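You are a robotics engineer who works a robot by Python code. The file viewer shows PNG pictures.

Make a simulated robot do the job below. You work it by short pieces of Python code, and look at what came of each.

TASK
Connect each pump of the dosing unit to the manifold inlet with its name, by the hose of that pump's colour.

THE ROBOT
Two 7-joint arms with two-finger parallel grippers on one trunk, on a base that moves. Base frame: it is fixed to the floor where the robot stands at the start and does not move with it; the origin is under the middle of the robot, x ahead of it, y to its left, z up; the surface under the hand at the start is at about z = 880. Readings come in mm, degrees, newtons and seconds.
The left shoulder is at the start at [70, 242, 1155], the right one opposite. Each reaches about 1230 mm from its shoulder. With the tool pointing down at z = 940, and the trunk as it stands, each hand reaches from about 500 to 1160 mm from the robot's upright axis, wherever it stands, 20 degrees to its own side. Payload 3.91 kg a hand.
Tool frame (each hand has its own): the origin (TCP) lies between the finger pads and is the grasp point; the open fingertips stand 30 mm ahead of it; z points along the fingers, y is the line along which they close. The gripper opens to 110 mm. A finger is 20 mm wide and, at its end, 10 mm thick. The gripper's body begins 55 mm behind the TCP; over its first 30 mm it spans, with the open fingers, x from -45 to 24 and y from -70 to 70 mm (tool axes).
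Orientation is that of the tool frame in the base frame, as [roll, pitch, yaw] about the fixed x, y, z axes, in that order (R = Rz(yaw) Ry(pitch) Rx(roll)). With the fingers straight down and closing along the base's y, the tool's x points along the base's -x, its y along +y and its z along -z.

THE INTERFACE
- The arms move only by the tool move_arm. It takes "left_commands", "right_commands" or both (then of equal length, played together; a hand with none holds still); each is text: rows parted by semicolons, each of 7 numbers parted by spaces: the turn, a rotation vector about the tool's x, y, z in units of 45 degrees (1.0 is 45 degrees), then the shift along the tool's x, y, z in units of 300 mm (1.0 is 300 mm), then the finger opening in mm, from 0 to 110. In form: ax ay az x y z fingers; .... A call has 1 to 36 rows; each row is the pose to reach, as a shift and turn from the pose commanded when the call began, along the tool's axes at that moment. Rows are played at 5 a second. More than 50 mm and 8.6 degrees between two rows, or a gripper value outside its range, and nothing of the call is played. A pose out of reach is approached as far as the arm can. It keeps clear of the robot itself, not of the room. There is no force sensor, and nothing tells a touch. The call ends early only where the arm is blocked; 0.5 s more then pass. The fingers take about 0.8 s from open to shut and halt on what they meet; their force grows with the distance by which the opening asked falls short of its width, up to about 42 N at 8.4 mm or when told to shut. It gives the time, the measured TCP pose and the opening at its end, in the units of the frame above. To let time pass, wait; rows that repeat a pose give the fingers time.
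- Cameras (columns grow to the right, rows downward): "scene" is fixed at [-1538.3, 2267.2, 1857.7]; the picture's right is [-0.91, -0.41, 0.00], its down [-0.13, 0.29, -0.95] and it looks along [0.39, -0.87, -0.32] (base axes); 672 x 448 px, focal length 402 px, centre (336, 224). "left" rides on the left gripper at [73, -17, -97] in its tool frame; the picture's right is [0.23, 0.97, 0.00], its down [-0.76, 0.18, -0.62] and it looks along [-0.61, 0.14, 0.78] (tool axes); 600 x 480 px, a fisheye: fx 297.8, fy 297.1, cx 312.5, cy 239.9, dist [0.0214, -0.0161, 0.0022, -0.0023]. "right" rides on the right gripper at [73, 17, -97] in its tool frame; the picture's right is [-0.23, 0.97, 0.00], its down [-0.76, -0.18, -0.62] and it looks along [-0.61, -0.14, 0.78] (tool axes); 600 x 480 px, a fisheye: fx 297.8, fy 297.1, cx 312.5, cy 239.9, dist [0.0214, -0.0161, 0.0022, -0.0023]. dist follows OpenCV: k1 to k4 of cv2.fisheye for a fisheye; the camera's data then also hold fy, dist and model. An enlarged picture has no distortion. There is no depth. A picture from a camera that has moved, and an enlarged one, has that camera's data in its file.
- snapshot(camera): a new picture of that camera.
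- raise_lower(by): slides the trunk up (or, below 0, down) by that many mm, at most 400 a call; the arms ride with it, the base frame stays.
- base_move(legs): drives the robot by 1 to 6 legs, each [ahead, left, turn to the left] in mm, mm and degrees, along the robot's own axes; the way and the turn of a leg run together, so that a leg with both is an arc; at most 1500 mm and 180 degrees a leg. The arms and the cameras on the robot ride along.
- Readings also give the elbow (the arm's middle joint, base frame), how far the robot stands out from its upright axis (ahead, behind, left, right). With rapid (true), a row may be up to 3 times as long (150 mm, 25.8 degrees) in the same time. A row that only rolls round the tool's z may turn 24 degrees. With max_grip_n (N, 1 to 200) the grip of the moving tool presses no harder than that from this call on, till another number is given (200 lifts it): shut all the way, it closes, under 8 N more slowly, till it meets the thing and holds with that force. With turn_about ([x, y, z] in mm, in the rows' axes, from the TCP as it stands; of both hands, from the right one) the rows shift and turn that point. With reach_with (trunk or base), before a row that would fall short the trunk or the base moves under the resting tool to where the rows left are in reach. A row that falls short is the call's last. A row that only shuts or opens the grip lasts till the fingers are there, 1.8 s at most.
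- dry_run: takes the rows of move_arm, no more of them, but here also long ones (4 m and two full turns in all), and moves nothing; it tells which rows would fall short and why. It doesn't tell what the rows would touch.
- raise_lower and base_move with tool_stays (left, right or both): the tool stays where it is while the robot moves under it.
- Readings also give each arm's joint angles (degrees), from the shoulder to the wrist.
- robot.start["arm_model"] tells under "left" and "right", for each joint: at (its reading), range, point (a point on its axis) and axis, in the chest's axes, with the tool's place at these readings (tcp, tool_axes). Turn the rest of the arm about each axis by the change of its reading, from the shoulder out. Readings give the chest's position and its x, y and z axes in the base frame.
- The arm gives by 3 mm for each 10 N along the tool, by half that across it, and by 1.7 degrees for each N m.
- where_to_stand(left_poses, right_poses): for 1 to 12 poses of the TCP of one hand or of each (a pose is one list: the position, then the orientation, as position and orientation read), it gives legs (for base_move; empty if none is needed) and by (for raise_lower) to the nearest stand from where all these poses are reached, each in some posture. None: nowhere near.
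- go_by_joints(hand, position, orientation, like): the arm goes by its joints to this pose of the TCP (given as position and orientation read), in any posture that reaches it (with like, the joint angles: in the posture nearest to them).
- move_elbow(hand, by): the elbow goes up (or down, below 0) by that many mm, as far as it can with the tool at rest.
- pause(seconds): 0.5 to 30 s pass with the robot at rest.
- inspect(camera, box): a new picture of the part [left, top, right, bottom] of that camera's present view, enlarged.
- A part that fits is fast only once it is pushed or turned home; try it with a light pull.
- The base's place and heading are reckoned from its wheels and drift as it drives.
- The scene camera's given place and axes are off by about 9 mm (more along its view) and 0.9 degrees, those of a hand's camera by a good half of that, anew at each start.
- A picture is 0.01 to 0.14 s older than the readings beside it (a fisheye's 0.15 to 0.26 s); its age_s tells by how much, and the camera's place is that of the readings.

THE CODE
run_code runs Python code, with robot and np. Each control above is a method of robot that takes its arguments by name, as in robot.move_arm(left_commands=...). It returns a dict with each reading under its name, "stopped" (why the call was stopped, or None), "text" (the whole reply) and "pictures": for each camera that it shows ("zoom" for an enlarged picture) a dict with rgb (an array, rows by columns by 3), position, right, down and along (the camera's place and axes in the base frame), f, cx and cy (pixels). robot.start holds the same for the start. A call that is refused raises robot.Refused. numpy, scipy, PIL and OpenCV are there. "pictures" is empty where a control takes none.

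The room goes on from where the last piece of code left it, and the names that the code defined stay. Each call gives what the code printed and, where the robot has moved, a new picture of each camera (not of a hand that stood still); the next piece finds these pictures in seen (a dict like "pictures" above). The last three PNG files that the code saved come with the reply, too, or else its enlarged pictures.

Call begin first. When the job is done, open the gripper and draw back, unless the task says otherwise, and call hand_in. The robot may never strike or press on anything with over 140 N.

Request:
begin()

```text
The code runs in /workdir/runs/start0.
time: 0.0
left_position: [490.4, 710.4, 1349.5]
left_orientation: [-179.9, 0.0, 179.9]
left_finger_gap: 109.9
left_joint angles: [106.1, -0.1, 60.4, 99.4, 67.8, 115.1, 71.5]
left_elbow: [582.7, 274.3, 1323.2]
right_position: [711.9, 119.7, 1294.9]
right_orientation: [-179.9, 0.0, 179.9]
right_finger_gap: 110.1
right_joint angles: [101.1, 11.8, -66.7, 88.4, 100.7, -115.3, 81.1]
right_elbow: [592.5, -318.9, 1274.5]
trunk travel left (down, up): [-600.0, 340.0]
robot x, y, heading: [1.3, -1.6, -0.3]
stands out: [764.0, 270.0, 781.0, 405.0]
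chest position: [12.1, 2.2, 1154.3]
chest axes: [[0.9999, 0.0, -0.0105], [0.0, 1.0, -0.0024], [0.0105, 0.0024, 0.9999]]
at 0 s; pictures: scene, right, left
```

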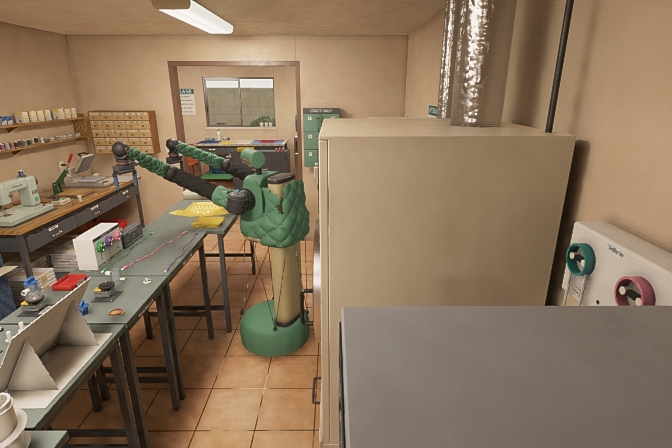

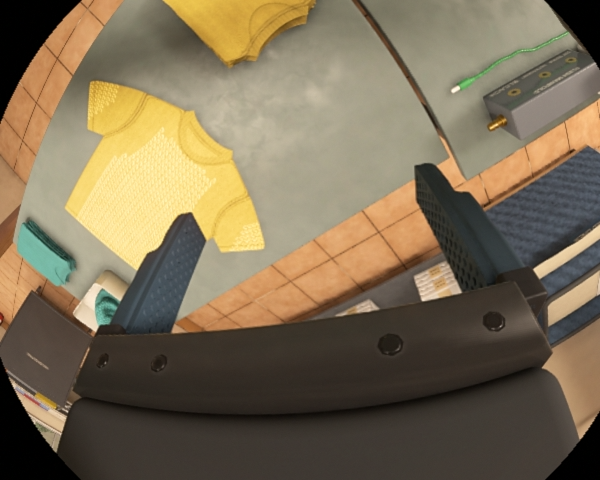

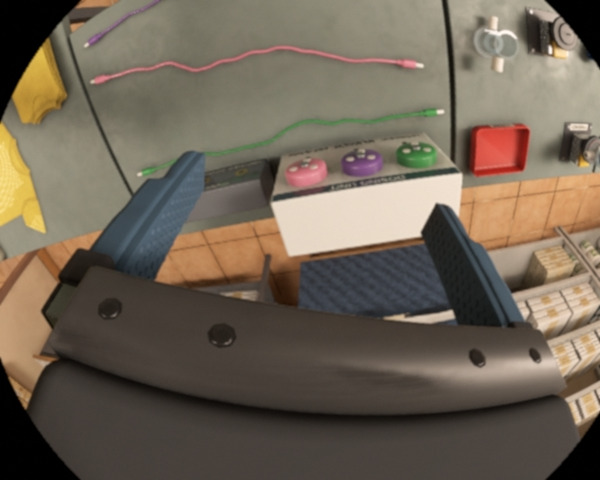

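```python
import json
s=robot.start
for k,v in s.items():
    if k not in('pictures','text'): print(k,v)
for c,p in s['pictures'].items():
    print(c,{k:v for k,v in p.items() if k!='rgb'})
r=robot.inspect(camera='scene',box=[40,190,230,320])
r=robot.inspect(camera='left',box=[180,90,480,270])
r=robot.inspect(camera='right',box=[440,20,600,150])
```

```text
stopped None
time 0.0
left_position [490.4, 710.4, 1349.5]
left_orientation [-179.9, 0.0, 179.9]
left_finger_gap 109.9
left_joint angles [106.1, -0.1, 60.4, 99.4, 67.8, 115.1, 71.5]
left_elbow [582.7, 274.3, 1323.2]
right_position [711.9, 119.7, 1294.9]
right_orientation [-179.9, 0.0, 179.9]
right_finger_gap 110.1
right_joint angles [101.1, 11.8, -66.7, 88.4, 100.7, -115.3, 81.1]
right_elbow [592.5, -318.9, 1274.5]
trunk travel left (down, up) [-600.0, 340.0]
robot x, y, heading [1.3, -1.6, -0.3]
stands out [764.0, 270.0, 781.0, 405.0]
chest position [12.1, 2.2, 1154.3]
chest axes [[0.9999, 0.0, -0.0105], [0.0, 1.0, -0.0024], [0.0105, 0.0024, 0.9999]]
arm_model {'left': {'at': [106.1, -0.08, 60.45, 99.39, 67.82, 115.11, 71.55], 'range': [[-66.0, 170.0], [-23.0, 147.0], [-147.0, 147.0], [2.0, 144.0], [-164.0, 164.0], [-115.0, 115.0], [-172.0, 172.0]], 'point': [[57.9, 153.1, 1.7], [57.9, 239.7, 1.9], [213.3, 239.4, 48.6], [570.6, 270.9, 175.0], [557.7, 413.1, 255.7], [457.5, 704.2, 398.8], [458.7, 704.4, 343.8]], 'axis': [[0.0, -1.0, -0.0024], [-0.2874, -0.0023, 0.9578], [-0.9578, 0.002, -0.2874], [-0.2506, -0.4952, 0.8319], [0.2951, -0.8575, -0.4215], [-0.9484, -0.3164, -0.0203], [-0.0202, -0.0035, 0.9998]], 'slides': [False, False, False, False, False, False, False], 'tcp': [461.4, 704.8, 208.9], 'tool_axes': [[-0.9998, 0.0002, -0.0202], [0.0001, 1.0, 0.0035], [0.0202, 0.0035, -0.9998]]}, 'right': {'at': [101.09, 11.83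, -66.66, 88.43, 100.65, -115.33, 81.13], 'range': [[-66.0, 170.0], [-23.0, 147.0], [-147.0, 147.0], [2.0, 144.0], [-164.0, 164.0], [-115.0, 115.0], [-172.0, 172.0]], 'point': [[57.9, -158.6, 1.0], [57.9, -245.3, 0.8], [213.4, -278.6, 32.9], [580.1, -323.0, 123.7], [636.3, -189.1, 199.8], [680.5, 113.6, 346.9], [681.7, 113.8, 292.0]], 'axis': [[0.0, -1.0, -0.0024], [0.2026, 0.0023, -0.9793], [0.9585, -0.2054, 0.1978], [-0.2655, -0.3899, 0.8818], [0.1302, 0.8917, 0.4335], [0.9879, -0.1539, 0.0198], [0.0205, 0.0032, -0.9998]], 'slides': [False, False, False, False, False, False, False], 'tcp': [684.4, 114.2, 157.0], 'tool_axes': [[-0.9998, -0.0003, -0.0205], [-0.0004, 1.0, 0.0032], [0.0205, 0.0032, -0.9998]]}}
scene {'position': array([-1538.3,  2267.2,  1857.7]), 'right': array([-0.913, -0.408,  0.   ]), 'down': array([-0.1301,  0.2912, -0.9478]), 'along': array([ 0.3867, -0.8653, -0.319 ]), 'f': 402.1, 'cx': 336.0, 'cy': 224.0, 'age_s': 0.132}
right {'position': array([ 639.5,  137.5, 1392.8]), 'right': array([ 2.284e-01,  9.736e-01, -4.000e-04]), 'down': array([ 0.761 , -0.1783,  0.6237]), 'along': array([ 0.6072, -0.1427, -0.7816]), 'f': 297.8, 'cx': 312.5, 'cy': 239.9, 'fy': 297.1, 'dist': array([ 0.0214, -0.0161,  0.0022, -0.0023]), 'model': 'fisheye', 'age_s': 0.197}
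left {'position': array([ 416.2,  694.5, 1446.4]), 'right': array([-0.2279,  0.9737, -0.0028]), 'down': array([0.763 , 0.1804, 0.6208]), 'along': array([ 0.6049,  0.1393, -0.784 ]), 'f': 297.8, 'cx': 312.5, 'cy': 239.9, 'fy': 297.1, 'dist': array([ 0.0214, -0.0161,  0.0022, -0.0023]), 'model': 'fisheye', 'age_s': 0.238}
at 0 s; pictures: 002_zoom.png, 003_zoom.png, 004_zoom.png
```

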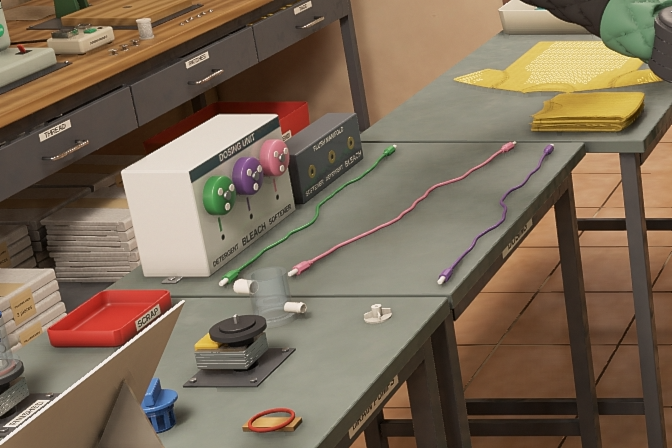

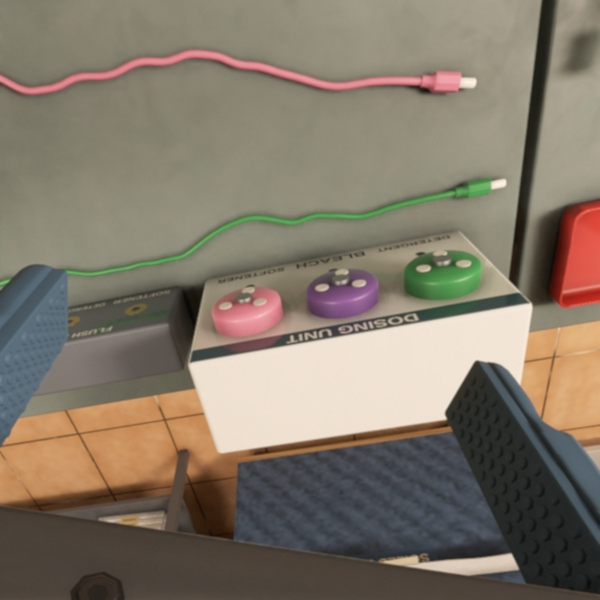

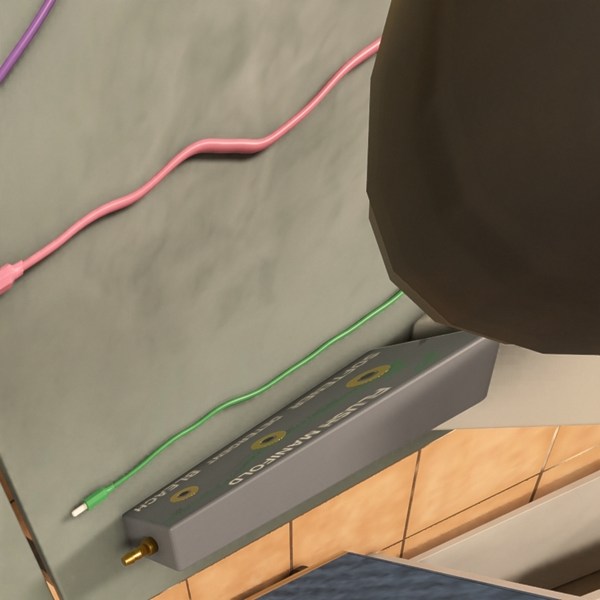

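```python
import cv2, time
from PIL import Image
from scipy.spatial.transform import Rotation as Rot
np.set_printoptions(precision=2,suppress=True)
def Rof(o): return Rot.from_euler('xyz',o,degrees=True).as_matrix()
def ray(p,u,v):
    fy=p.get('fy',p['f'])
    x=(u-p['cx'])/p['f']; y=(v-p['cy'])/fy
    if p.get('model')=='fisheye':
        td=np.hypot(x,y); k=p['dist']; t=td
        for _ in range(20):
            t=td/(1+k[0]*t**2+k[1]*t**4+k[2]*t**6+k[3]*t**8)
        s=np.sin(t)/max(td,1e-9); d=np.array([x*s,y*s,np.cos(t)])
    else:
        d=np.array([x,y,1.]); d/=np.linalg.norm(d)
    w=d[0]*np.array(p['right'])+d[1]*np.array(p['down'])+d[2]*np.array(p['along'])
    return np.array(p['position'],float), w/np.linalg.norm(w)
def proj(p,X):
    d=np.array(X,float)-p['position']
    x,y,z=d@p['right'],d@p['down'],d@p['along']
    fy=p.get('fy',p['f'])
    if p.get('model')=='fisheye':
        r=np.hypot(x,y); t=np.arctan2(r,z); k=p['dist']
        td=t*(1+k[0]*t**2+k[1]*t**4+k[2]*t**6+k[3]*t**8)
        return np.array([p['cx']+p['f']*td*x/max(r,1e-9),p['cy']+fy*td*y/max(r,1e-9)])
    return np.array([p['cx']+p['f']*x/z,p['cy']+fy*y/z])
def onz(p,u,v,z):
    o,d=ray(p,u,v); return o+d*(z-o[2])/d[2]
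def tri(rs):
    A=np.zeros((3,3));b=np.zeros(3)
    for o,d in rs:
        M=np.eye(3)-np.outer(d,d);A+=M;b+=M@o
    X=np.linalg.solve(A,b)
    return X,[float(np.linalg.norm(np.cross(X-o,d))) for o,d in rs]
L0=s['pictures']['left'];R0=s['pictures']['right'];S0=s['pictures']['scene']
for n,uv in dict(pinkL=(412,65),pinkR=(100,79),greenL=(433,112),greenR=(148,171),purpleR=(93,41)).items():
    print(n,onz(L0,*uv,885))
print(onz(R0,461,87,885))
r=robot.inspect(camera='scene',box=[70,215,150,275]); Z1=r['pictures']['zoom']
print({k:v for k,v in Z1.items() if k!='rgb'})
r=robot.inspect(camera='scene',box=[110,210,210,290]); Z2=r['pictures']['zoom']
r=robot.inspect(camera='scene',box=[120,110,340,370]); Z3=r['pictures']['zoom']
```

```text
pinkL [410.13 877.98 885.  ]
pinkR [533.45 264.98 885.  ]
greenL [483.71 950.72 885.  ]
greenR [741.18 387.62 885.  ]
purpleR [447.86 241.09 885.  ]
[758.12 377.5  885.  ]
{'position': array([-1538.3,  2267.2,  1857.7]), 'right': array([-0.91, -0.41,  0.  ]), 'down': array([-0.13,  0.29, -0.95]), 'along': array([ 0.39, -0.87, -0.32]), 'f': 3002.2, 'cx': 2023.5, 'cy': 67.2, 'age_s': 0.132}
at 0 s; pictures: 005_zoom.png, 006_zoom.png, 007_zoom.png
```

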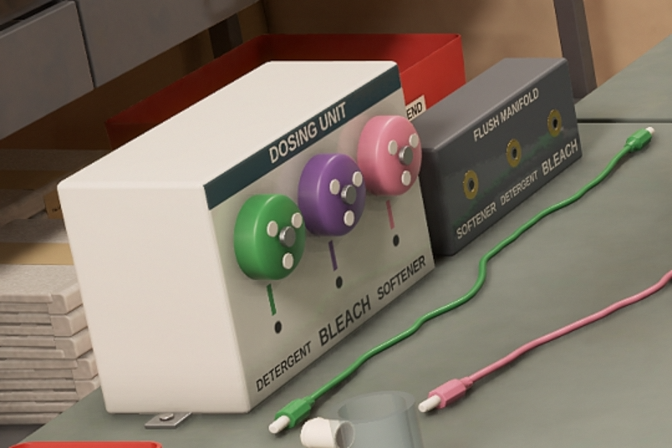

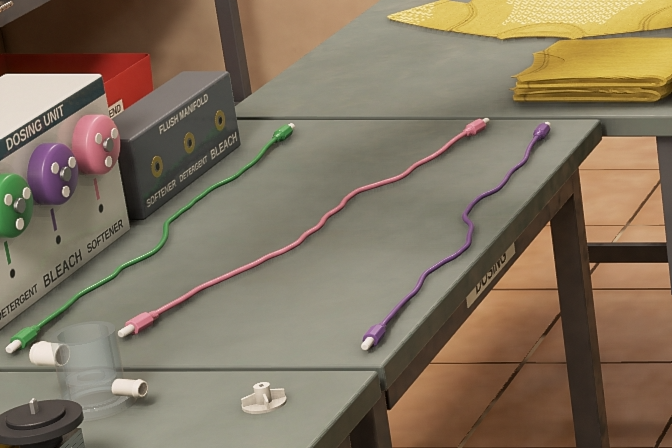

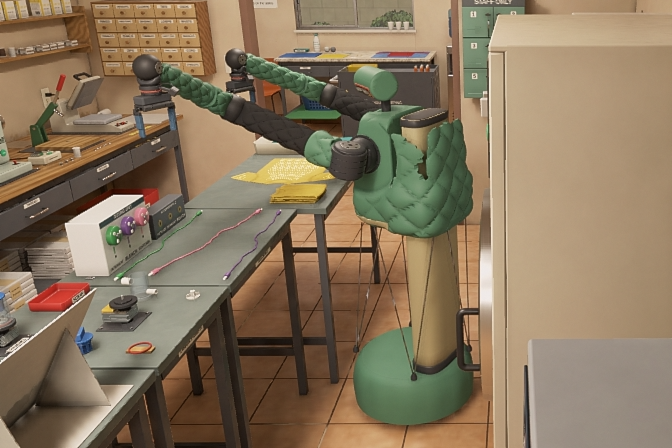

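```python
for n,uv in dict(dl=(249,411),dr=(434,268),ml=(447,254),mr=(582,157),dback=(108,412)).items(): print(n,onz(Z1,*uv,880))
for n,uv in dict(frontL=(383,372),frontR=(600,121),seamL=(5,369),seamR=(240,119),purL=(374,336),purR=(542,130),pinkL=(141,321),pinkR=(476,126),gL=(26,335),gR=(283,132)).items(): print(n,onz(Z2,*uv,880))
for n,uv in dict(seamL1=(446,5),seamL2=(454,150),seamR1=(70,50),seamR2=(130,190),back1=(200,230),back2=(530,178),dl=(424,134),dr=(280,156)).items(): print(n,onz(L0,*uv,880))
print(tri([ray(L0,412,65),ray(Z2,141,321)]))
print(tri([ray(L0,433,112),ray(Z2,26,335)]))
print(tri([ray(L0,148,171),ray(Z2,283,132),ray(R0,466,83)]))
print(tri([ray(L0,148,171),ray(R0,466,83)]))
import inspect as _i
print([m for m in dir(robot) if not m.startswith('_')])
Image.fromarray(cv2.resize(L0['rgb'],None,fx=2,fy=2,interpolation=cv2.INTER_CUBIC)).save('a.png')
Image.fromarray(cv2.resize(S0['rgb'],None,fx=2,fy=2,interpolation=cv2.INTER_CUBIC)).save('b.png')
```

```text
dl [546.   916.16 880.  ]
dr [664.08 656.91 880.  ]
ml [681.17 629.99 880.  ]
mr [773.12 407.53 880.  ]
dback [642.35 961.16 880.  ]
frontL [119.19 815.27 880.  ]
frontR [425.7  151.69 880.  ]
seamL [463.87 961.99 880.  ]
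seamR [855.59 335.4  880.  ]
purL [191.06 756.87 880.  ]
purR [469.85 208.71 880.  ]
pinkL [438.34 827.74 880.  ]
pinkR [557.67 231.48 880.  ]
gL [515.97 899.46 880.  ]
gR [765.18 348.86 880.  ]
seamL1 [270.37 906.02 880.  ]
seamL2 [ 545.49 1032.65  880.  ]
seamR1 [463.29 166.19 880.  ]
seamR2 [804.33 328.7  880.  ]
back1 [886.79 516.83 880.  ]
back2 [ 537.34 1276.37  880.  ]
dl [534.26 952.4  880.  ]
dr [656.24 681.24 880.  ]
(array([404.03, 864.44, 902.35]), [9.779081564851955, 9.779081564851804])
(array([475.9 , 934.95, 904.58]), [8.048704526878204, 8.04870452687838])
(array([741.74, 381.99, 890.89]), [7.933208466095468, 10.615892796872114, 8.373945394946507])
(array([747.38, 387.  , 882.89]), [4.577478830851082, 4.577478830851096])
['Refused', 'start']
at 0 s; pictures: a.png, b.png
```

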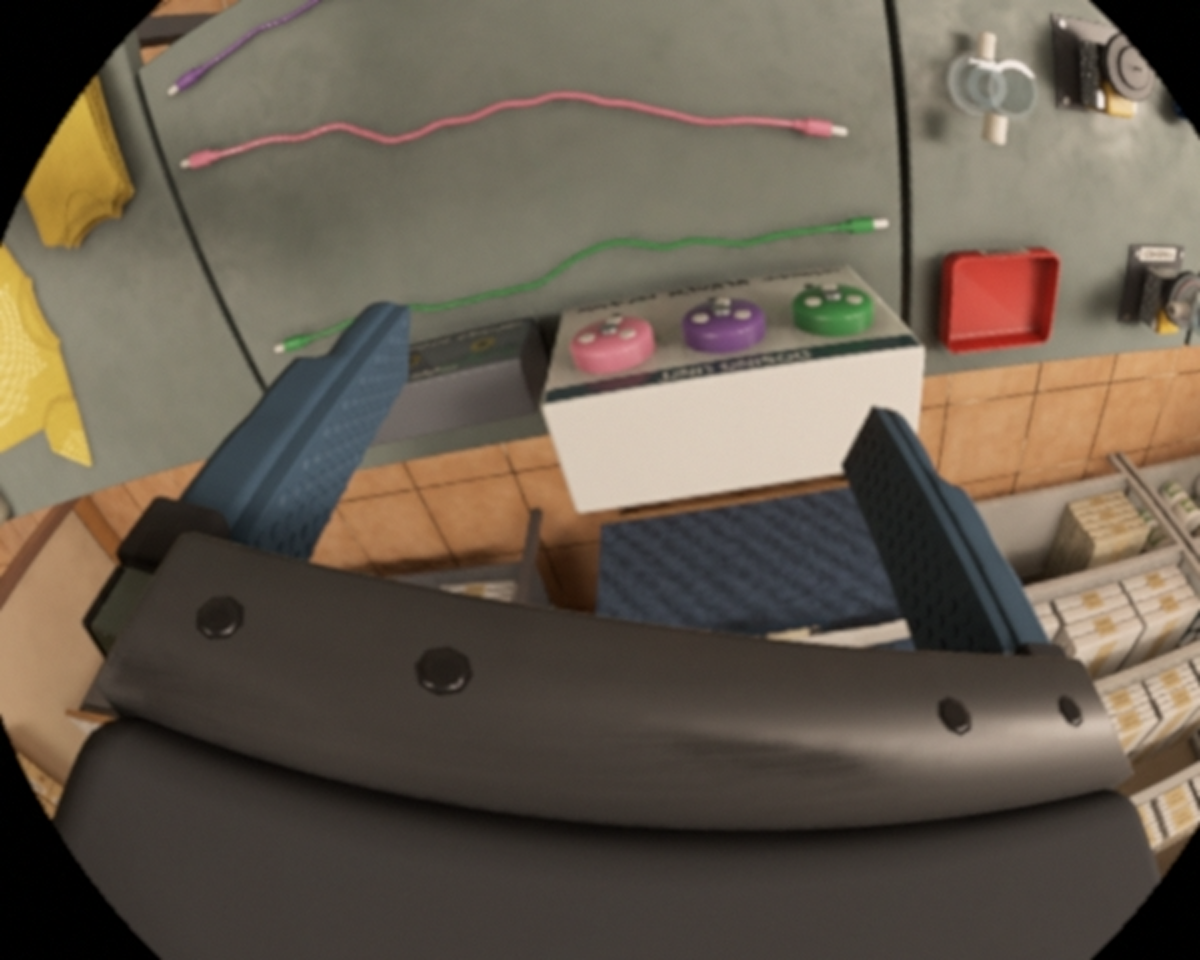

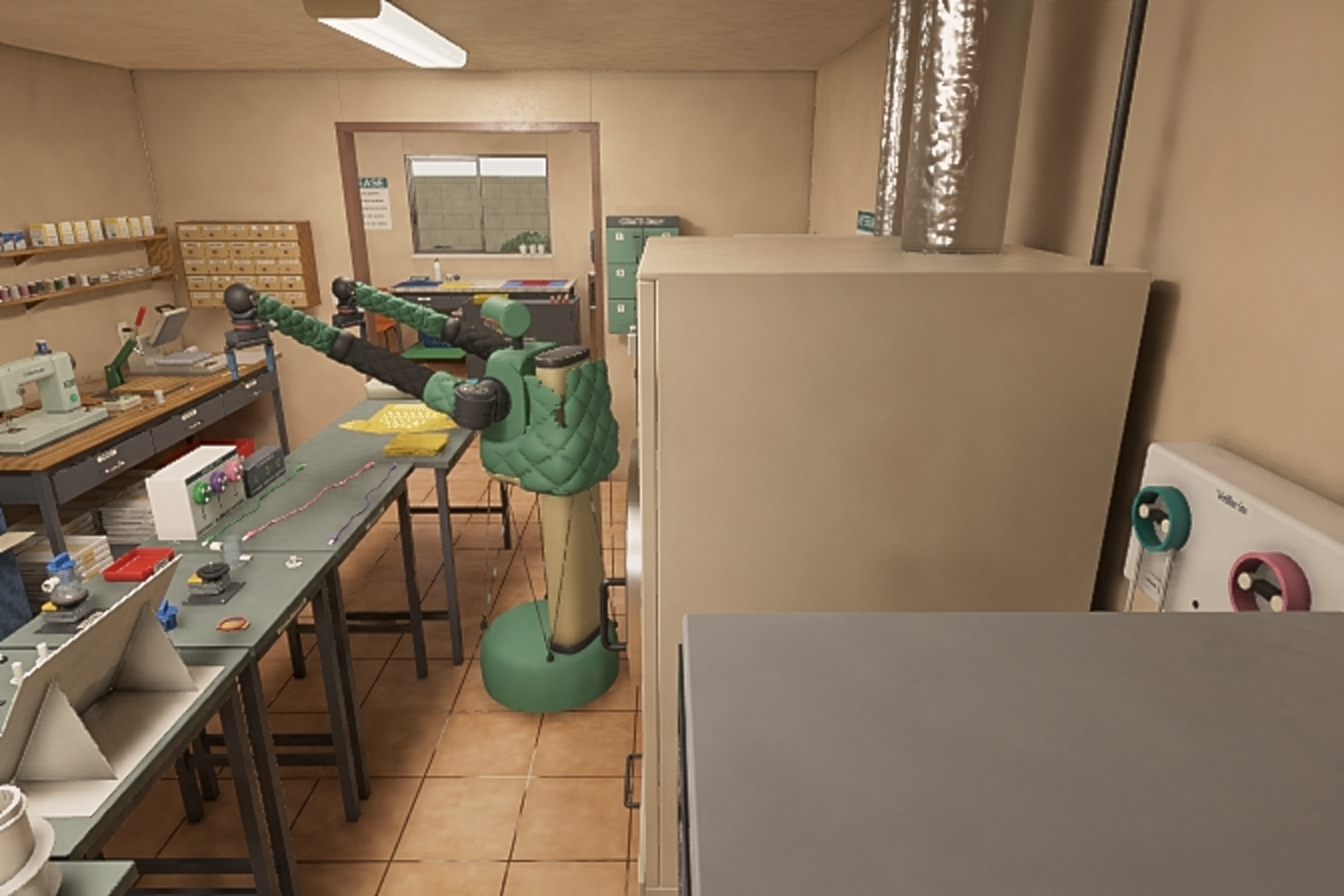

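```python
def show(r):
    for k in ('time','stopped','left_position','left_orientation','left_finger_gap','left_joint angles','left_elbow','right_position','right_orientation','right_finger_gap','right_joint angles','right_elbow','robot x, y, heading','chest position','trunk travel left (down, up)'):
        if k in r: print(k,r[k])
r=robot.base_move(legs=[[0,0,24.9],[30,0,0],[0,330,0]])
print(r['text'])
```

```text
time: 4.6
left_position: [36.1, 1155.0, 1350.4]
left_orientation: [180.0, -0.2, -155.1]
left_finger_gap: 109.9
left_joint angles: [106.1, -0.3, 60.3, 99.5, 67.7, 115.2, 71.5]
left_elbow: [305.8, 801.3, 1321.2]
right_position: [486.1, 712.9, 1295.9]
right_orientation: [180.0, -0.1, -155.1]
right_finger_gap: 110.1
right_joint angles: [101.0, 12.0, -66.6, 88.6, 100.7, -115.4, 81.1]
right_elbow: [561.5, 264.5, 1273.8]
trunk travel left (down, up): [-600.0, 340.0]
robot x, y, heading: [-108.1, 309.4, 25.0]
stands out: [764.0, 270.0, 777.0, 409.0]
chest position: [-100.1, 313.2, 1155.0]
chest axes: [[0.9069, 0.4212, -0.0104], [-0.4212, 0.907, -0.001], [0.009, 0.0053, 0.9999]]
at 5 s; pictures: scene, right, left
```

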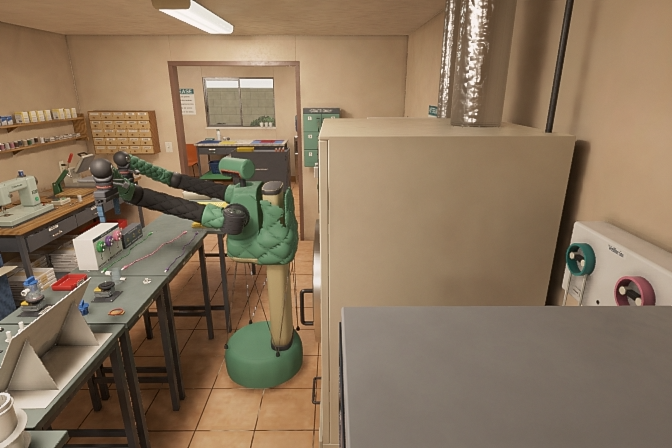

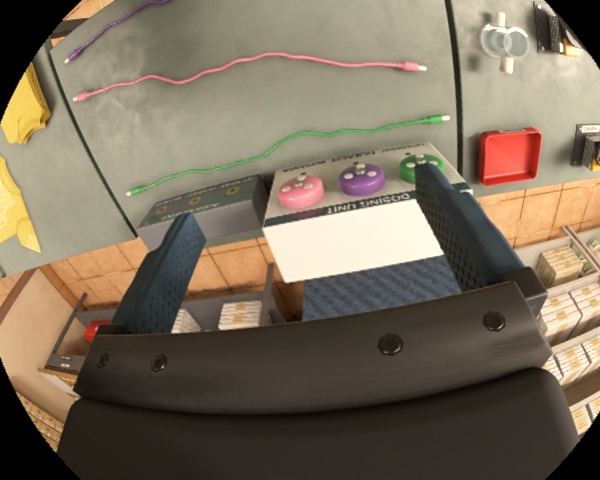

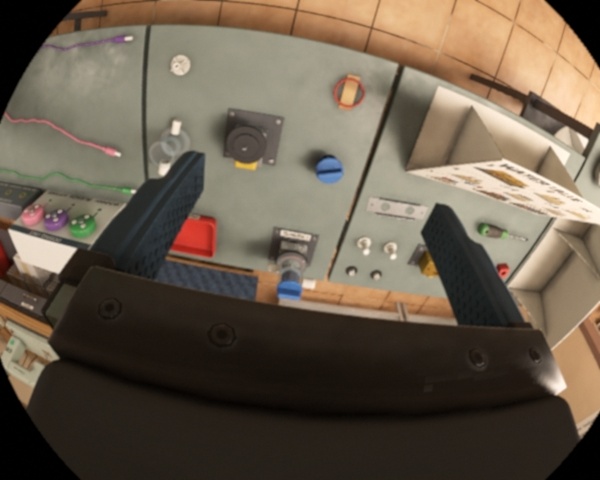

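```python
from scipy.optimize import least_squares
ST=dict(r)
TH=24.6
W=Rot.from_euler('z',TH,degrees=True).as_matrix()   # table frame -> base frame
def ori(yaw,a,roll=0):
    h=np.array([np.cos(np.radians(yaw)),np.sin(np.radians(yaw)),0]);e=np.array([0,0,1.]);a=np.radians(a)
    z=np.sin(a)*h-np.cos(a)*e;x=np.cos(a)*h+np.sin(a)*e
    R=np.column_stack([x,np.cross(z,x),z])
    return Rot.from_rotvec(h*np.radians(roll)).as_matrix()@R
def upd(r):
    global ST
    for k,v in r.items():
        if k not in('pictures','text'): ST[k]=v
    return r
def pose(h,r=None):
    r=r or ST
    return W.T@np.array(r[h+'_position']), W.T@Rof(r[h+'_orientation'])
def toW(p):
    q=dict(p)
    for k in('position','right','down','along'): q[k]=W.T@np.array(p[k])
    return q
AM=s['arm_model']
def fk(h,q,full=False,dz=0):
    m=AM[h];R=np.eye(3);t=np.zeros(3);pts=[]
    for i in range(7):
        p=np.array(m['point'][i]);pts.append(R@p+t)
        Ri=Rot.from_rotvec(np.array(m['axis'][i])/np.linalg.norm(m['axis'][i])*np.radians(q[i]-m['at'][i])).as_matrix()
        t=t+R@(p-Ri@p);R=R@Ri
    C=np.array(ST['chest axes']).T;c=np.array(ST['chest position'])+[0,0,dz]
    f=lambda x:W.T@(C@x+c)
    P=f(R@np.array(m['tcp'])+t);Rt=W.T@C@R@np.array(m['tool_axes']).T
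    return (P,Rt,[f(x) for x in pts]) if full else (P,Rt)
def ik(h,P,R,q0,dz=0,w=0.02):
    rg=np.array(AM[h]['range']);q0=np.clip(q0,rg[:,0]+3,rg[:,1]-3)
    def res(q):
        p,r_=fk(h,q,dz=dz)
        return np.r_[p-P,Rot.from_matrix(r_@R.T).as_rotvec()*300,w*(q-q0)]
    o=least_squares(res,q0,bounds=(rg[:,0]+2,rg[:,1]-2))
    return o.x,np.linalg.norm(o.fun[:6]),fk(h,o.x,True,dz)[2][3]
for h in('left','right'):
    print(fk(h,ST[h+'_joint angles']),pose(h))
Lp=toW(r['pictures']['left']);Rp=toW(r['pictures']['right'])
for n,uv in dict(pinkL=(411,67),pinkR=(83,96),greenL=(434,119),greenR=(138,190),purpleR=(75,54)).items(): print(n,onz(Rp,*uv,887))
print('purpleL',onz(Lp,120,39,887),onz(Lp,111,152,887))
for dz in(0,200):
  for h,sg,tt in(('left',1,620),('right',-1,40)):
    for nm,P,R in(('pickG',[835,tt,910],ori(90*sg,50)),('pickP',[520,tt,910],ori(90*sg,50)),('ins',[850,tt-sg*100,950],ori(0,50))):
        for q0 in([40,30,0,100,0,30,0],[40,30,0,100,0,-30,0],[60,10,sg*60,100,60,90,0],[60,10,sg*60,100,100,-90,0]):
            q,e,el=ik(h,np.array(P,float),R,np.array(q0,float),dz)
            print(dz,h,nm,q.round(),round(e,1),el.round())
```

```text
(array([ 499.5 , 1031.51, 1359.73]), array([[-1.  , -0.  ,  0.01],
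       [-0.  ,  1.  ,  0.  ],
       [-0.01,  0.  , -1.  ]])) (array([ 513.63, 1035.14, 1350.4 ]), array([[-1.  , -0.01, -0.  ],
       [-0.01,  1.  , -0.  ],
       [ 0.  ,  0.  , -1.  ]]))
(array([ 724.54,  442.69, 1304.25]), array([[-1.  , -0.01,  0.01],
       [-0.01,  1.  ,  0.  ],
       [-0.01,  0.  , -1.  ]])) (array([ 738.75,  445.84, 1295.9 ]), array([[-1.  , -0.01, -0.  ],
       [-0.01,  1.  , -0.  ],
       [ 0.  ,  0.  , -1.  ]]))
Traceback (most recent call last):
  File "code5", line 43, in <module>
    Lp=toW(r['pictures']['left']);Rp=toW(r['pictures']['right'])
           ~~~~~~~~~~~~~^^^^^^^^
KeyError: 'left'
at 5 s; pictures: none, as the robot has not moved
```

```python
Lp=toW(seen['left']);Rp=toW(seen['right'])
for n,uv in dict(pinkL=(411,67),pinkR=(83,96),greenL=(434,119),greenR=(138,190),purpleR=(75,54)).items(): print(n,onz(Rp,*uv,887))
print('purpleL',onz(Lp,120,39,887),onz(Lp,111,152,887))
for dz in(0,200):
  for h,sg,tt in(('left',1,620),('right',-1,40)):
    for nm,P,R in(('pickG',[835,tt,910],ori(90*sg,50)),('pickP',[520,tt,910],ori(90*sg,50)),('ins',[850,tt-sg*100,950],ori(0,50))):
        for q0 in([40,30,0,100,0,30,0],[40,30,0,100,0,-30,0],[60,10,sg*60,100,60,90,0],[60,10,sg*60,100,100,-90,0]):
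            q,e,el=ik(h,np.array(P,float),R,np.array(q0,float),dz)
            print(dz,h,nm,q.round(),round(e,1),el.round())
```

```text
pinkL [738.73 613.66 887.  ]
pinkR [603.98  12.24 887.  ]
greenL [837.75 647.1  887.  ]
greenR [842.59  38.35 887.  ]
purpleR [513.97  31.19 887.  ]
purpleL [473.72 640.9  887.  ] [730.89 614.92 887.  ]
0 left pickG [ 36. -21.  11.  95. 102. 102.  53.] 0.0 [422. 382. 765.]
0 left pickG [  97.   35. -114.   95.   68. -113.  -33.] 0.0 [ 554.  853. 1200.]
0 left pickG [ 36. -21.  11.  95. 102. 102.  53.] 0.0 [422. 382. 765.]
0 left pickG [ 36. -21.  11.  95. 102. 102.  53.] 0.0 [422. 382. 765.]
0 left pickP [  8. -21.  -3. 137.  97. 109.  38.] 0.0 [200. 372. 661.]
0 left pickP [ 108.   43. -128.  137.   81. -113.    1.] 0.0 [ 495.  917. 1264.]
0 left pickP [  8. -21.  -3. 137.  97. 109.  38.] 0.0 [200. 372. 661.]
0 left pickP [  8. -21.  -3. 137.  97. 109.  38.] 0.0 [200. 372. 661.]
0 left ins [  44.   37.  -41.  116. -157.   86.   47.] 0.0 [425. 872. 853.]
0 left ins [  58.   46.  -61.  116.   29.  -79. -119.] 0.0 [445. 934. 962.]
0 left ins [ 28. -21.   8. 116. 162.  90. -16.] 12.3 [371. 380. 728.]
0 left ins [ 28. -21.  10. 116. -15. -90. 163.] 0.0 [370. 381. 727.]
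0 right pickG [ 35. -21.  10.  96. 101. 103.  53.] 0.0 [421. 271. 764.]
0 right pickG [  98.   35. -115.   96.   69. -113.  -32.] 0.0 [ 561. -197. 1203.]
0 right pickG [ 35. -15.   4.  96. 107. 110.  55.] 0.0 [426. 220. 746.]
0 right pickG [  98.   35. -115.   96.   69. -113.  -32.] 0.0 [ 561. -197. 1203.]
0 right pickP [  7. -21.  -5. 137.  96. 110.  39.] 0.0 [198. 279. 661.]
0 right pickP [ 108.   42. -128.  137.   83. -113.    3.] 0.0 [ 507. -258. 1264.]
0 right pickP [  8. -18.  -6. 137.  97. 113.  39.] 0.0 [201. 255. 652.]
0 right pickP [ 108.   42. -128.  137.   83. -113.    3.] 0.0 [ 507. -258. 1264.]
0 right ins [  44.   37.  -41.  116. -158.   86.   48.] 0.0 [ 433. -218.  852.]
0 right ins [  59.   45.  -61.  116.   29.  -80. -118.] 0.0 [ 454. -279.  960.]
0 right ins [ 28. -21.   8. 116. 162.  90. -16.] 8.8 [369. 273. 726.]
0 right ins [  85.   50.  -94.  116.   35.  -69. -101.] 0.0 [ 478. -304. 1120.]
200 left pickG [ 27. -21.  14.  86. 106.  92.  69.] 0.0 [356. 383. 917.]
200 left pickG [  71.   34.  -97.   86.   47. -113.  -36.] 0.0 [ 537.  840. 1201.]
200 left pickG [ 27. -21.  14.  86. 106.  92.  69.] 0.0 [356. 383. 917.]
200 left pickG [ 27. -21.  14.  86. 106.  92.  69.] 0.0 [356. 383. 917.]
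200 left pickP [ -8. -21.   1. 126. 109.  96.  62.] 0.0 [ 65. 374. 850.]
200 left pickP [  82.   43. -124.  126.   61. -113.    2.] 0.0 [ 506.  912. 1275.]
200 left pickP [ -8. -21.   1. 126. 109.  96.  62.] 0.0 [ 65. 374. 850.]
200 left pickP [ -8. -21.   1. 126. 109.  96.  62.] 0.0 [ 65. 374. 850.]
200 left ins [  74.   46. -102.  108. -162.   60.   89.] 0.4 [ 478.  933. 1241.]
200 left ins [  48.   45.  -69.  108.   15.  -65. -112.] 0.0 [ 409.  923. 1095.]
200 left ins [ 15. -21.   9. 107. 162.  69. -13.] 30.2 [266. 380. 876.]
200 left ins [ 15. -21.  12. 108. -10. -69. 161.] 0.0 [265. 381. 876.]
200 right pickG [ 26. -21.  14.  86. 105.  92.  69.] 0.0 [355. 269. 916.]
200 right pickG [  72.   34.  -99.   86.   48. -113.  -35.] 0.0 [ 546. -185. 1205.]
200 right pickG [ 25. -15.   6.  86. 112.  99.  72.] 0.0 [354. 217. 897.]
200 right pickG [  78.   33. -107.   86.   54. -109.  -31.] 0.0 [ 561. -177. 1242.]
200 right pickP [ -8. -21.  -0. 126. 108.  97.  63.] 0.0 [ 62. 276. 851.]
200 right pickP [  82.   42. -124.  126.   63. -113.    4.] 0.0 [ 518. -252. 1275.]
200 right pickP [ -8. -16.  -3. 126. 111. 102.  64.] 0.0 [ 62. 235. 837.]
200 right pickP [  82.   42. -124.  126.   63. -113.    4.] 0.0 [ 518. -252. 1275.]
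200 right ins [  75.   46. -103.  108. -162.   61.   91.] 0.3 [ 489. -278. 1244.]
200 right ins [  48.   44.  -68.  108.   14.  -66. -111.] 0.0 [ 416. -269. 1091.]
200 right ins [ 15. -21.   9. 107. 162.  69. -13.] 26.8 [264. 272. 875.]
200 right ins [  79.   45. -109.  108.   18.  -60.  -86.] 0.0 [ 500. -273. 1268.]
at 5 s; pictures: none, as the robot has not moved
```

```python
for dz in(150,300):
  for h,sg,lst in(('right',1,[('pG',[835,625,910],90),('pK',[735,595,910],90),('pP',[475,620,910],90),('i1',[850,590,950],0),('i3',[850,400,950],0)]),('left',-1,[('pG',[842,55,910],-90),('pK',[604,30,910],-90),('pP',[514,50,910],-60),('i1',[850,270,950],0),('i3',[850,130,950],0)])):
    for nm,P,yw in lst:
        for q0 in([50,20,-60,90,30,-50,-60],[50,20,-60,90,-150,50,90],[50,20,-90,90,100,-60,0]):
            q,e,el=ik(h,np.array(P,float),ori(yw,50),np.array(q0,float),dz)
            print(dz,h,nm,q.round(),round(e,1),el.round())
```

```text
150 right pG [  92.    1. -126.   73.  -12.   19.  -78.] 0.0 [ 640.  105. 1301.]
150 right pG [  51.    4.  -61.   73. -104.   58.  -41.] 0.0 [534.  83. 982.]
150 right pG [  88.    3. -120.   73.  151.  -21.  114.] 0.0 [ 640.   86. 1272.]
150 right pK [  96.    5. -130.   91.   -4.    7.  -84.] 0.0 [ 639.   68. 1342.]
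150 right pK [  52.   13.  -71.   91. -106.   51.  -27.] 0.0 [529.  -5. 988.]
150 right pK [  95.    6. -128.   91.  162.   -7.  109.] 0.0 [ 640.   60. 1332.]
150 right pP [  90.    5. -123.  117.   17.  -25. -109.] 0.0 [ 640.   73. 1281.]
150 right pP [  76.   11. -111.  117. -145.   32.   42.] 0.0 [ 618.   14. 1166.]
150 right pP [  3.  -8. -44. 117.  30. -87. 142.] 0.0 [157. 184. 776.]
150 right i1 [ 69.   2. -90.  84.  19. -82. -93.] 0.0 [ 604.  101. 1110.]
150 right i1 [  68.    2.  -89.   84. -162.   83.   86.] 0.0 [ 601.  101. 1102.]
150 right i1 [  98.   -8. -127.   84.   47.  -64.  -63.] 0.0 [ 627.  187. 1359.]
150 right i3 [ 67.  22. -88. 100.  18. -80. -95.] 0.0 [ 575.  -82. 1105.]
150 right i3 [  67.   22.  -87.  100. -162.   80.   84.] 0.0 [ 574.  -82. 1103.]
150 right i3 [ 100.   11. -129.  100.   36.  -63.  -62.] 0.0 [ 631.    9. 1376.]
150 left pG [  92.    3. -126.   74.  -13.   20.  -79.] 0.0 [ 638.  571. 1301.]
150 left pG [  51.    5.  -59.   74. -103.   59.  -43.] 0.0 [528. 587. 979.]
150 left pG [  88.    6. -119.   74.  149.  -22.  114.] 0.0 [ 636.  592. 1266.]
150 left pK [  97.    2. -129.  104.    8.   -8.  -94.] 0.0 [ 636.  563. 1347.]
150 left pK [  67.   15.  -96.  104. -117.   35.    3.] 0.0 [ 583.  672. 1092.]
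150 left pK [ 100.   -0. -132.  104.  162.    8.  115.] 0.0 [ 633.  541. 1373.]
150 left pP [  70.   12. -107.  120.   16.  -57. -110.] 0.0 [ 596.  645. 1113.]
150 left pP [  53.   14.  -91.  119. -162.   62.   49.] 1.9 [521. 668. 985.]
150 left pP [ 113.  -18. -145.  119.  162.   44.  154.] 47.1 [ 577.  385. 1479.]
150 left i1 [ 67.  23. -87. 101.  18. -79. -96.] 0.0 [ 565.  750. 1106.]
150 left i1 [  66.   23.  -87.  101. -162.   79.   84.] 0.0 [ 565.  750. 1104.]
150 left i1 [ 100.   13. -129.  101.   35.  -63.  -62.] 0.0 [ 625.  660. 1376.]
150 left i3 [ 69.   9. -90.  91.  19. -82. -93.] 0.0 [ 598.  618. 1109.]
150 left i3 [  68.    9.  -88.   91. -162.   82.   86.] 0.0 [ 595.  618. 1101.]
150 left i3 [  99.   -2. -128.   91.   43.  -64.  -62.] 0.0 [ 633.  526. 1370.]
300 right pG [  77.   -1. -124.   60.  -15.   21.  -85.] 0.0 [ 621.  128. 1317.]
300 right pG [  44.   -1.  -58.   60. -105.   53.  -56.] 0.0 [ 488.  122. 1081.]
300 right pG [  69.    3. -107.   60.  130.  -27.  115.] 0.0 [ 601.   96. 1252.]
300 right pK [  81.    4. -128.   79.   -9.    8.  -90.] 0.0 [ 630.   78. 1351.]
300 right pK [  44.   10.  -71.   79. -106.   46.  -41.] 0.0 [ 481.   21. 1076.]
300 right pK [  81.    4. -127.   79.  162.   -8.   98.] 0.0 [ 629.   73. 1344.]
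300 right pP [  76.    4. -127.  105.    5.  -22. -109.] 0.0 [ 617.   76. 1299.]
300 right pP [  68.    9. -119.  105. -160.   24.   48.] 0.0 [ 594.   35. 1240.]
300 right pP [  85.   -4. -137.  105.  162.   23.  106.] 0.0 [ 631.  150. 1380.]
300 right i1 [ 60.  -0. -93.  73.  10. -73. -90.] 0.0 [ 565.  122. 1183.]
300 right i1 [  67.   -1. -104.   73. -162.   71.   98.] 0.0 [ 593.  131. 1238.]
300 right i1 [  87.  -12. -135.   73.   40.  -59.  -58.] 0.0 [ 618.  227. 1406.]
300 right i3 [ 58.  20. -91.  91.   9. -71. -92.] 0.0 [ 544.  -61. 1181.]
300 right i3 [  74.   16. -113.   91. -162.   68.  106.] 0.0 [ 605.  -34. 1300.]
300 right i3 [  90.    6. -136.   91.   27.  -60.  -54.] 0.0 [ 639.   56. 1430.]
300 left pG [  77.    1. -123.   61.  -16.   22.  -86.] 0.0 [ 620.  547. 1317.]
300 left pG [  44.    1.  -57.   61. -104.   55.  -57.] 0.0 [ 484.  547. 1078.]
300 left pG [  68.    5. -105.   61.  129.  -28.  114.] 0.0 [ 596.  579. 1248.]
300 left pK [  81.    2. -129.   93.    0.   -7.  -99.] 0.0 [ 628.  561. 1350.]
300 left pK [  79.    4. -127.   93. -162.    7.   61.] 0.0 [ 624.  574. 1335.]
300 left pK [  83.    1. -132.   93.  162.    7.  102.] 0.0 [ 630.  547. 1367.]
300 left pP [  60.   11. -112.  108.    4.  -49. -109.] 0.0 [ 552.  643. 1173.]
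300 left pP [  13.    9.  -61.  107. -162.   55.    2.] 23.5 [238. 624. 936.]
300 left pP [  88.  -10. -145.  107.  162.   48.  133.] 35.7 [ 624.  455. 1409.]
300 left i1 [ 58.  21. -91.  92.   8. -71. -92.] 0.0 [ 535.  728. 1183.]
300 left i1 [  76.   17. -114.   92. -162.   66.  107.] 0.0 [ 602.  697. 1312.]
300 left i1 [  90.    7. -136.   92.   26.  -59.  -54.] 0.0 [ 635.  612. 1431.]
300 left i3 [ 60.   7. -93.  81.  10. -73. -90.] 0.0 [ 562.  597. 1181.]
300 left i3 [  69.    5. -106.   81. -162.   71.  100.] 0.0 [ 599.  584. 1255.]
300 left i3 [  89.   -6. -135.   81.   36.  -59.  -55.] 0.0 [ 630.  483. 1419.]
at 5 s; pictures: none, as the robot has not moved
```

```python
def eul(R): return Rot.from_matrix(W@R).as_euler('xyz',degrees=True).tolist()
def brief(h=None):
    for hh in([h] if h else('left','right')):
        p,R=pose(hh)
        print(hh,p.round(1),'z',R[:,2].round(3),'y',R[:,1].round(3),'gap',ST[hh+'_finger_gap'],'q',ST[hh+'_joint angles'],'el',(W.T@np.array(ST[hh+'_elbow'])).round())
    print('t',ST['time'],'stopped',ST['stopped'])
CMD={}
GR={'left':110,'right':110}
def gj(h,P,R,like=None):
    kw=dict(hand=h,position=(W@np.array(P,float)).tolist(),orientation=eul(R))
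    if like is not None: kw['like']=[float(x) for x in like]
    r=upd(robot.go_by_joints(**kw)); CMD[h]=(np.array(P,float),R.copy()); brief(h); return r
upd(robot.raise_lower(by=280)); brief()
gj('right',[720,130,1200],ori(0,60),like=[70,20,-92,91,10,-71,-92])
gj('left',[720,620,1200],ori(0,60),like=[70,20,-92,91,10,-71,-92])
```

```text
left [ 514.8 1037.6 1629.2] z [-0. -0. -1.] y [-0.01  1.   -0.  ] gap 109.9 q [106.1, -0.2, 60.4, 99.7, 67.5, 115.1, 71.2] el [ 612.  603. 1602.]
right [ 740.9  448.8 1575.1] z [-0.   -0.01 -1.  ] y [-0.01  1.   -0.01] gap 110.1 q [101.0, 11.9, -66.6, 88.7, 100.8, -115.5, 81.4] el [ 623.    7. 1550.]
t 8.6 stopped None
right [ 720.4  130.5 1200. ] z [ 0.86 -0.   -0.5 ] y [-0. -1.  0.] gap 110.1 q [68.2, 57.1, -84.3, 135.1, 12.8, -79.1, -95.6] el [ 405. -352. 1317.]
t 14.1 stopped None
left [ 719.1  619.8 1200. ] z [ 0.86  0.   -0.5 ] y [ 0. -1. -0.] gap 109.9 q [38.2, 63.1, -49.9, 134.5, 15.0, -70.6, -112.7] el [ 277. 1039. 1238.]
t 23.8 stopped None
at 24 s; pictures: scene, right, left
```

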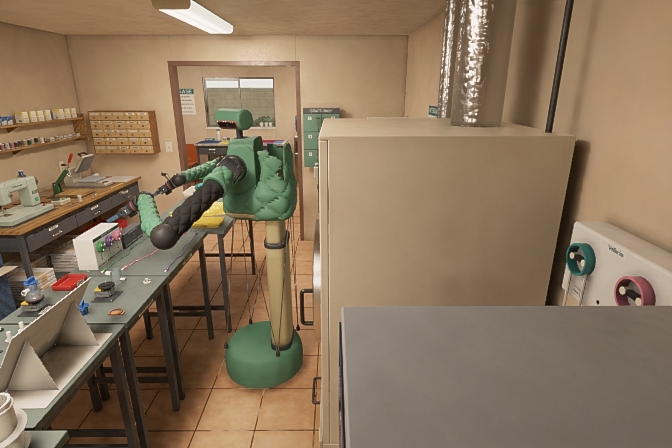

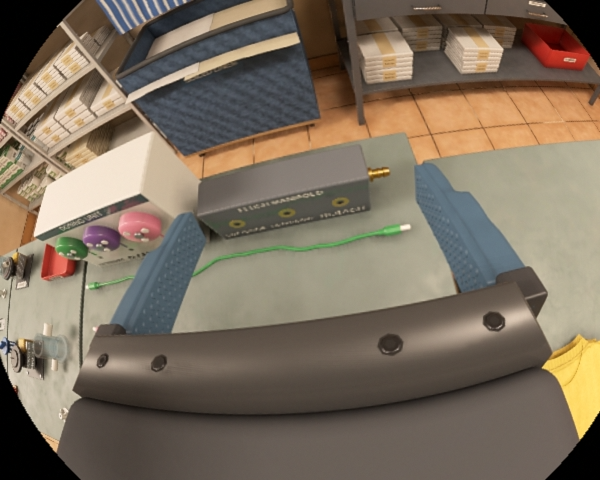

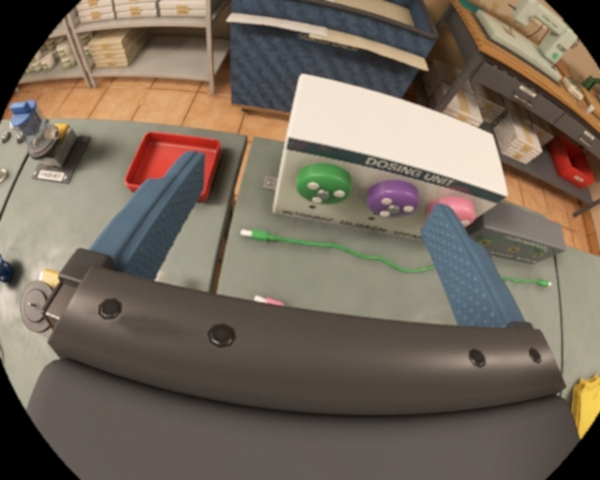

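```python
def rows_for(h,wps,n=None,step=30,astep=6):
    P0,R0=CMD[h];out=[];Pa,Ra=P0,R0
    for i,(P,R,g) in enumerate(wps):
        rv=Rot.from_matrix(R@Ra.T).as_rotvec()
        k=n[i] if n else max(1,int(np.ceil(max(np.linalg.norm(P-Pa)/step,np.degrees(np.linalg.norm(rv))/astep))))
        for j in range(1,k+1):
            f=j/k;p=Pa+(P-Pa)*f;r_=Rot.from_rotvec(rv*f).as_matrix()@Ra
            out.append((p,r_,g))
        Pa,Ra=P,R
    return out
def txt(h,pts):
    P0,R0=CMD[h]
    return ';'.join(' '.join('%.5f'%x for x in np.r_[np.degrees(Rot.from_matrix(R0.T@r_).as_rotvec())/45,R0.T@(p-P0)/300,g]) for p,r_,g in pts)
def play(d,quiet=False,**kw):
    n=max(len(v) for v in d.values())
    d={h:v+[v[-1]]*(n-len(v)) for h,v in d.items()}
    for i in range(0,n,36):
        a={h+'_commands':txt(h,v[i:i+36]) for h,v in d.items()}
        r=upd(robot.move_arm(**a,**kw))
        for h,v in d.items():
            p,R,g=v[i:i+36][-1];CMD[h]=(p.copy(),R.copy());GR[h]=g
        if r['stopped']:
            print('STOPPED',r['stopped'])
            for h in d: CMD[h]=pose(h)
            break
    if not quiet:
        for h in d:
            p,R=pose(h)
            print(h,p.round(1),'err',(p-CMD[h][0]).round(1),np.degrees(Rot.from_matrix(R@CMD[h][1].T).as_rotvec()).round(1),'gap',ST[h+'_finger_gap'],'q',np.round(ST[h+'_joint angles']),'el',(W.T@np.array(ST[h+'_elbow'])).round(),'t',ST['time'])
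    return r
def mv(h,P=None,R=None,g=None,step=30,astep=6,hold=1,quiet=False,**kw):
    P=CMD[h][0] if P is None else np.array(P,float);R=CMD[h][1] if R is None else R;g=GR[h] if g is None else g
    v=rows_for(h,[(P,R,g)],step=step,astep=astep)
    return play({h:v+[v[-1]]*hold},quiet,**kw)
def mv2(l,r_,step=30,astep=6,hold=1,quiet=False):
    d={}
    for h,(P,R) in(('left',l),('right',r_)):
        v=rows_for(h,[(np.array(P,float),R,GR[h])],step=step,astep=astep);d[h]=v+[v[-1]]*hold
    return play(d,quiet)
def snap(h):
    r=upd(robot.snapshot(camera=h));p=toW(r['pictures'][h])
    if h!='scene': p['tool']=pose(h);p['hand']=h
    return p
def zoom(h,box):
    r=robot.inspect(camera=h,box=[int(round(x)) for x in box]);p=toW(r['pictures']['zoom'])
    if h!='scene': p['tool']=pose(h);p['hand']=h
    return p
def zat(h,X,half=50,p=None):
    p=p or snap(h);u,v=proj(p,X);H,Wd=p['rgb'].shape[:2]
    u=np.clip(u,half,Wd-half);v=np.clip(v,half,H-half)
    return zoom(h,[u-half,v-half,u+half,v+half])
def save(name,*ps,cols=None):
    ims=[p['rgb'] if isinstance(p,dict) else p for p in ps]
    H=max(i.shape[0] for i in ims);Wd=max(i.shape[1] for i in ims);cols=cols or len(ims);rows=-(-len(ims)//cols)
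    o=np.zeros((H*rows,Wd*cols,3),np.uint8)
    for k,i in enumerate(ims): o[(k//cols)*H:(k//cols)*H+i.shape[0],(k%cols)*Wd:(k%cols)*Wd+i.shape[1]]=i
    Image.fromarray(o).save(name)
mv2(([740,520,1010],ori(0,70)),([760,190,1010],ori(0,70)))
pl=snap('left');pr=snap('right')
a=zat('left',[880,495,960],130,pl);b=zat('right',[885,200,925],130,pr);c=zat('right',[842,40,887],40,pr);d=zat('left',[838,645,887],40,pl)
save('a.png',a,b);save('b.png',c,d)
print({k:v for k,v in b.items() if k!='rgb'})
```

```text
left [ 740.   520.1 1007.9] err [-0.   0.1 -2.1] [-0.1 -0.1  0.2] gap 109.9 q [  26.   47.  -59.  120.  -22.  -63. -102.] el [ 283.  941. 1090.] t 26.7
right [ 760.4  191.3 1008.7] err [ 0.4  1.3 -1.3] [-0.2 -0.2  0.1] gap 110.1 q [ 54.  45. -91. 118. -18. -73. -84.] el [ 428. -273. 1194.] t 26.7
{'position': array([ 695.11,  172.28, 1111.7 ]), 'right': array([-0.07, -0.98, -0.21]), 'down': array([-0.85,  0.17, -0.5 ]), 'along': array([ 0.53,  0.14, -0.84]), 'f': 539.4, 'cx': 303.9, 'cy': 472.4, 'age_s': 0.221, 'tool': (array([ 760.37,  191.34, 1008.7 ]), array([[ 0.34,  0.  ,  0.94],
       [ 0.  , -1.  ,  0.  ],
       [ 0.94,  0.  , -0.34]])), 'hand': 'right'}
at 27 s; pictures: scene, right, left, a.png, b.png
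```

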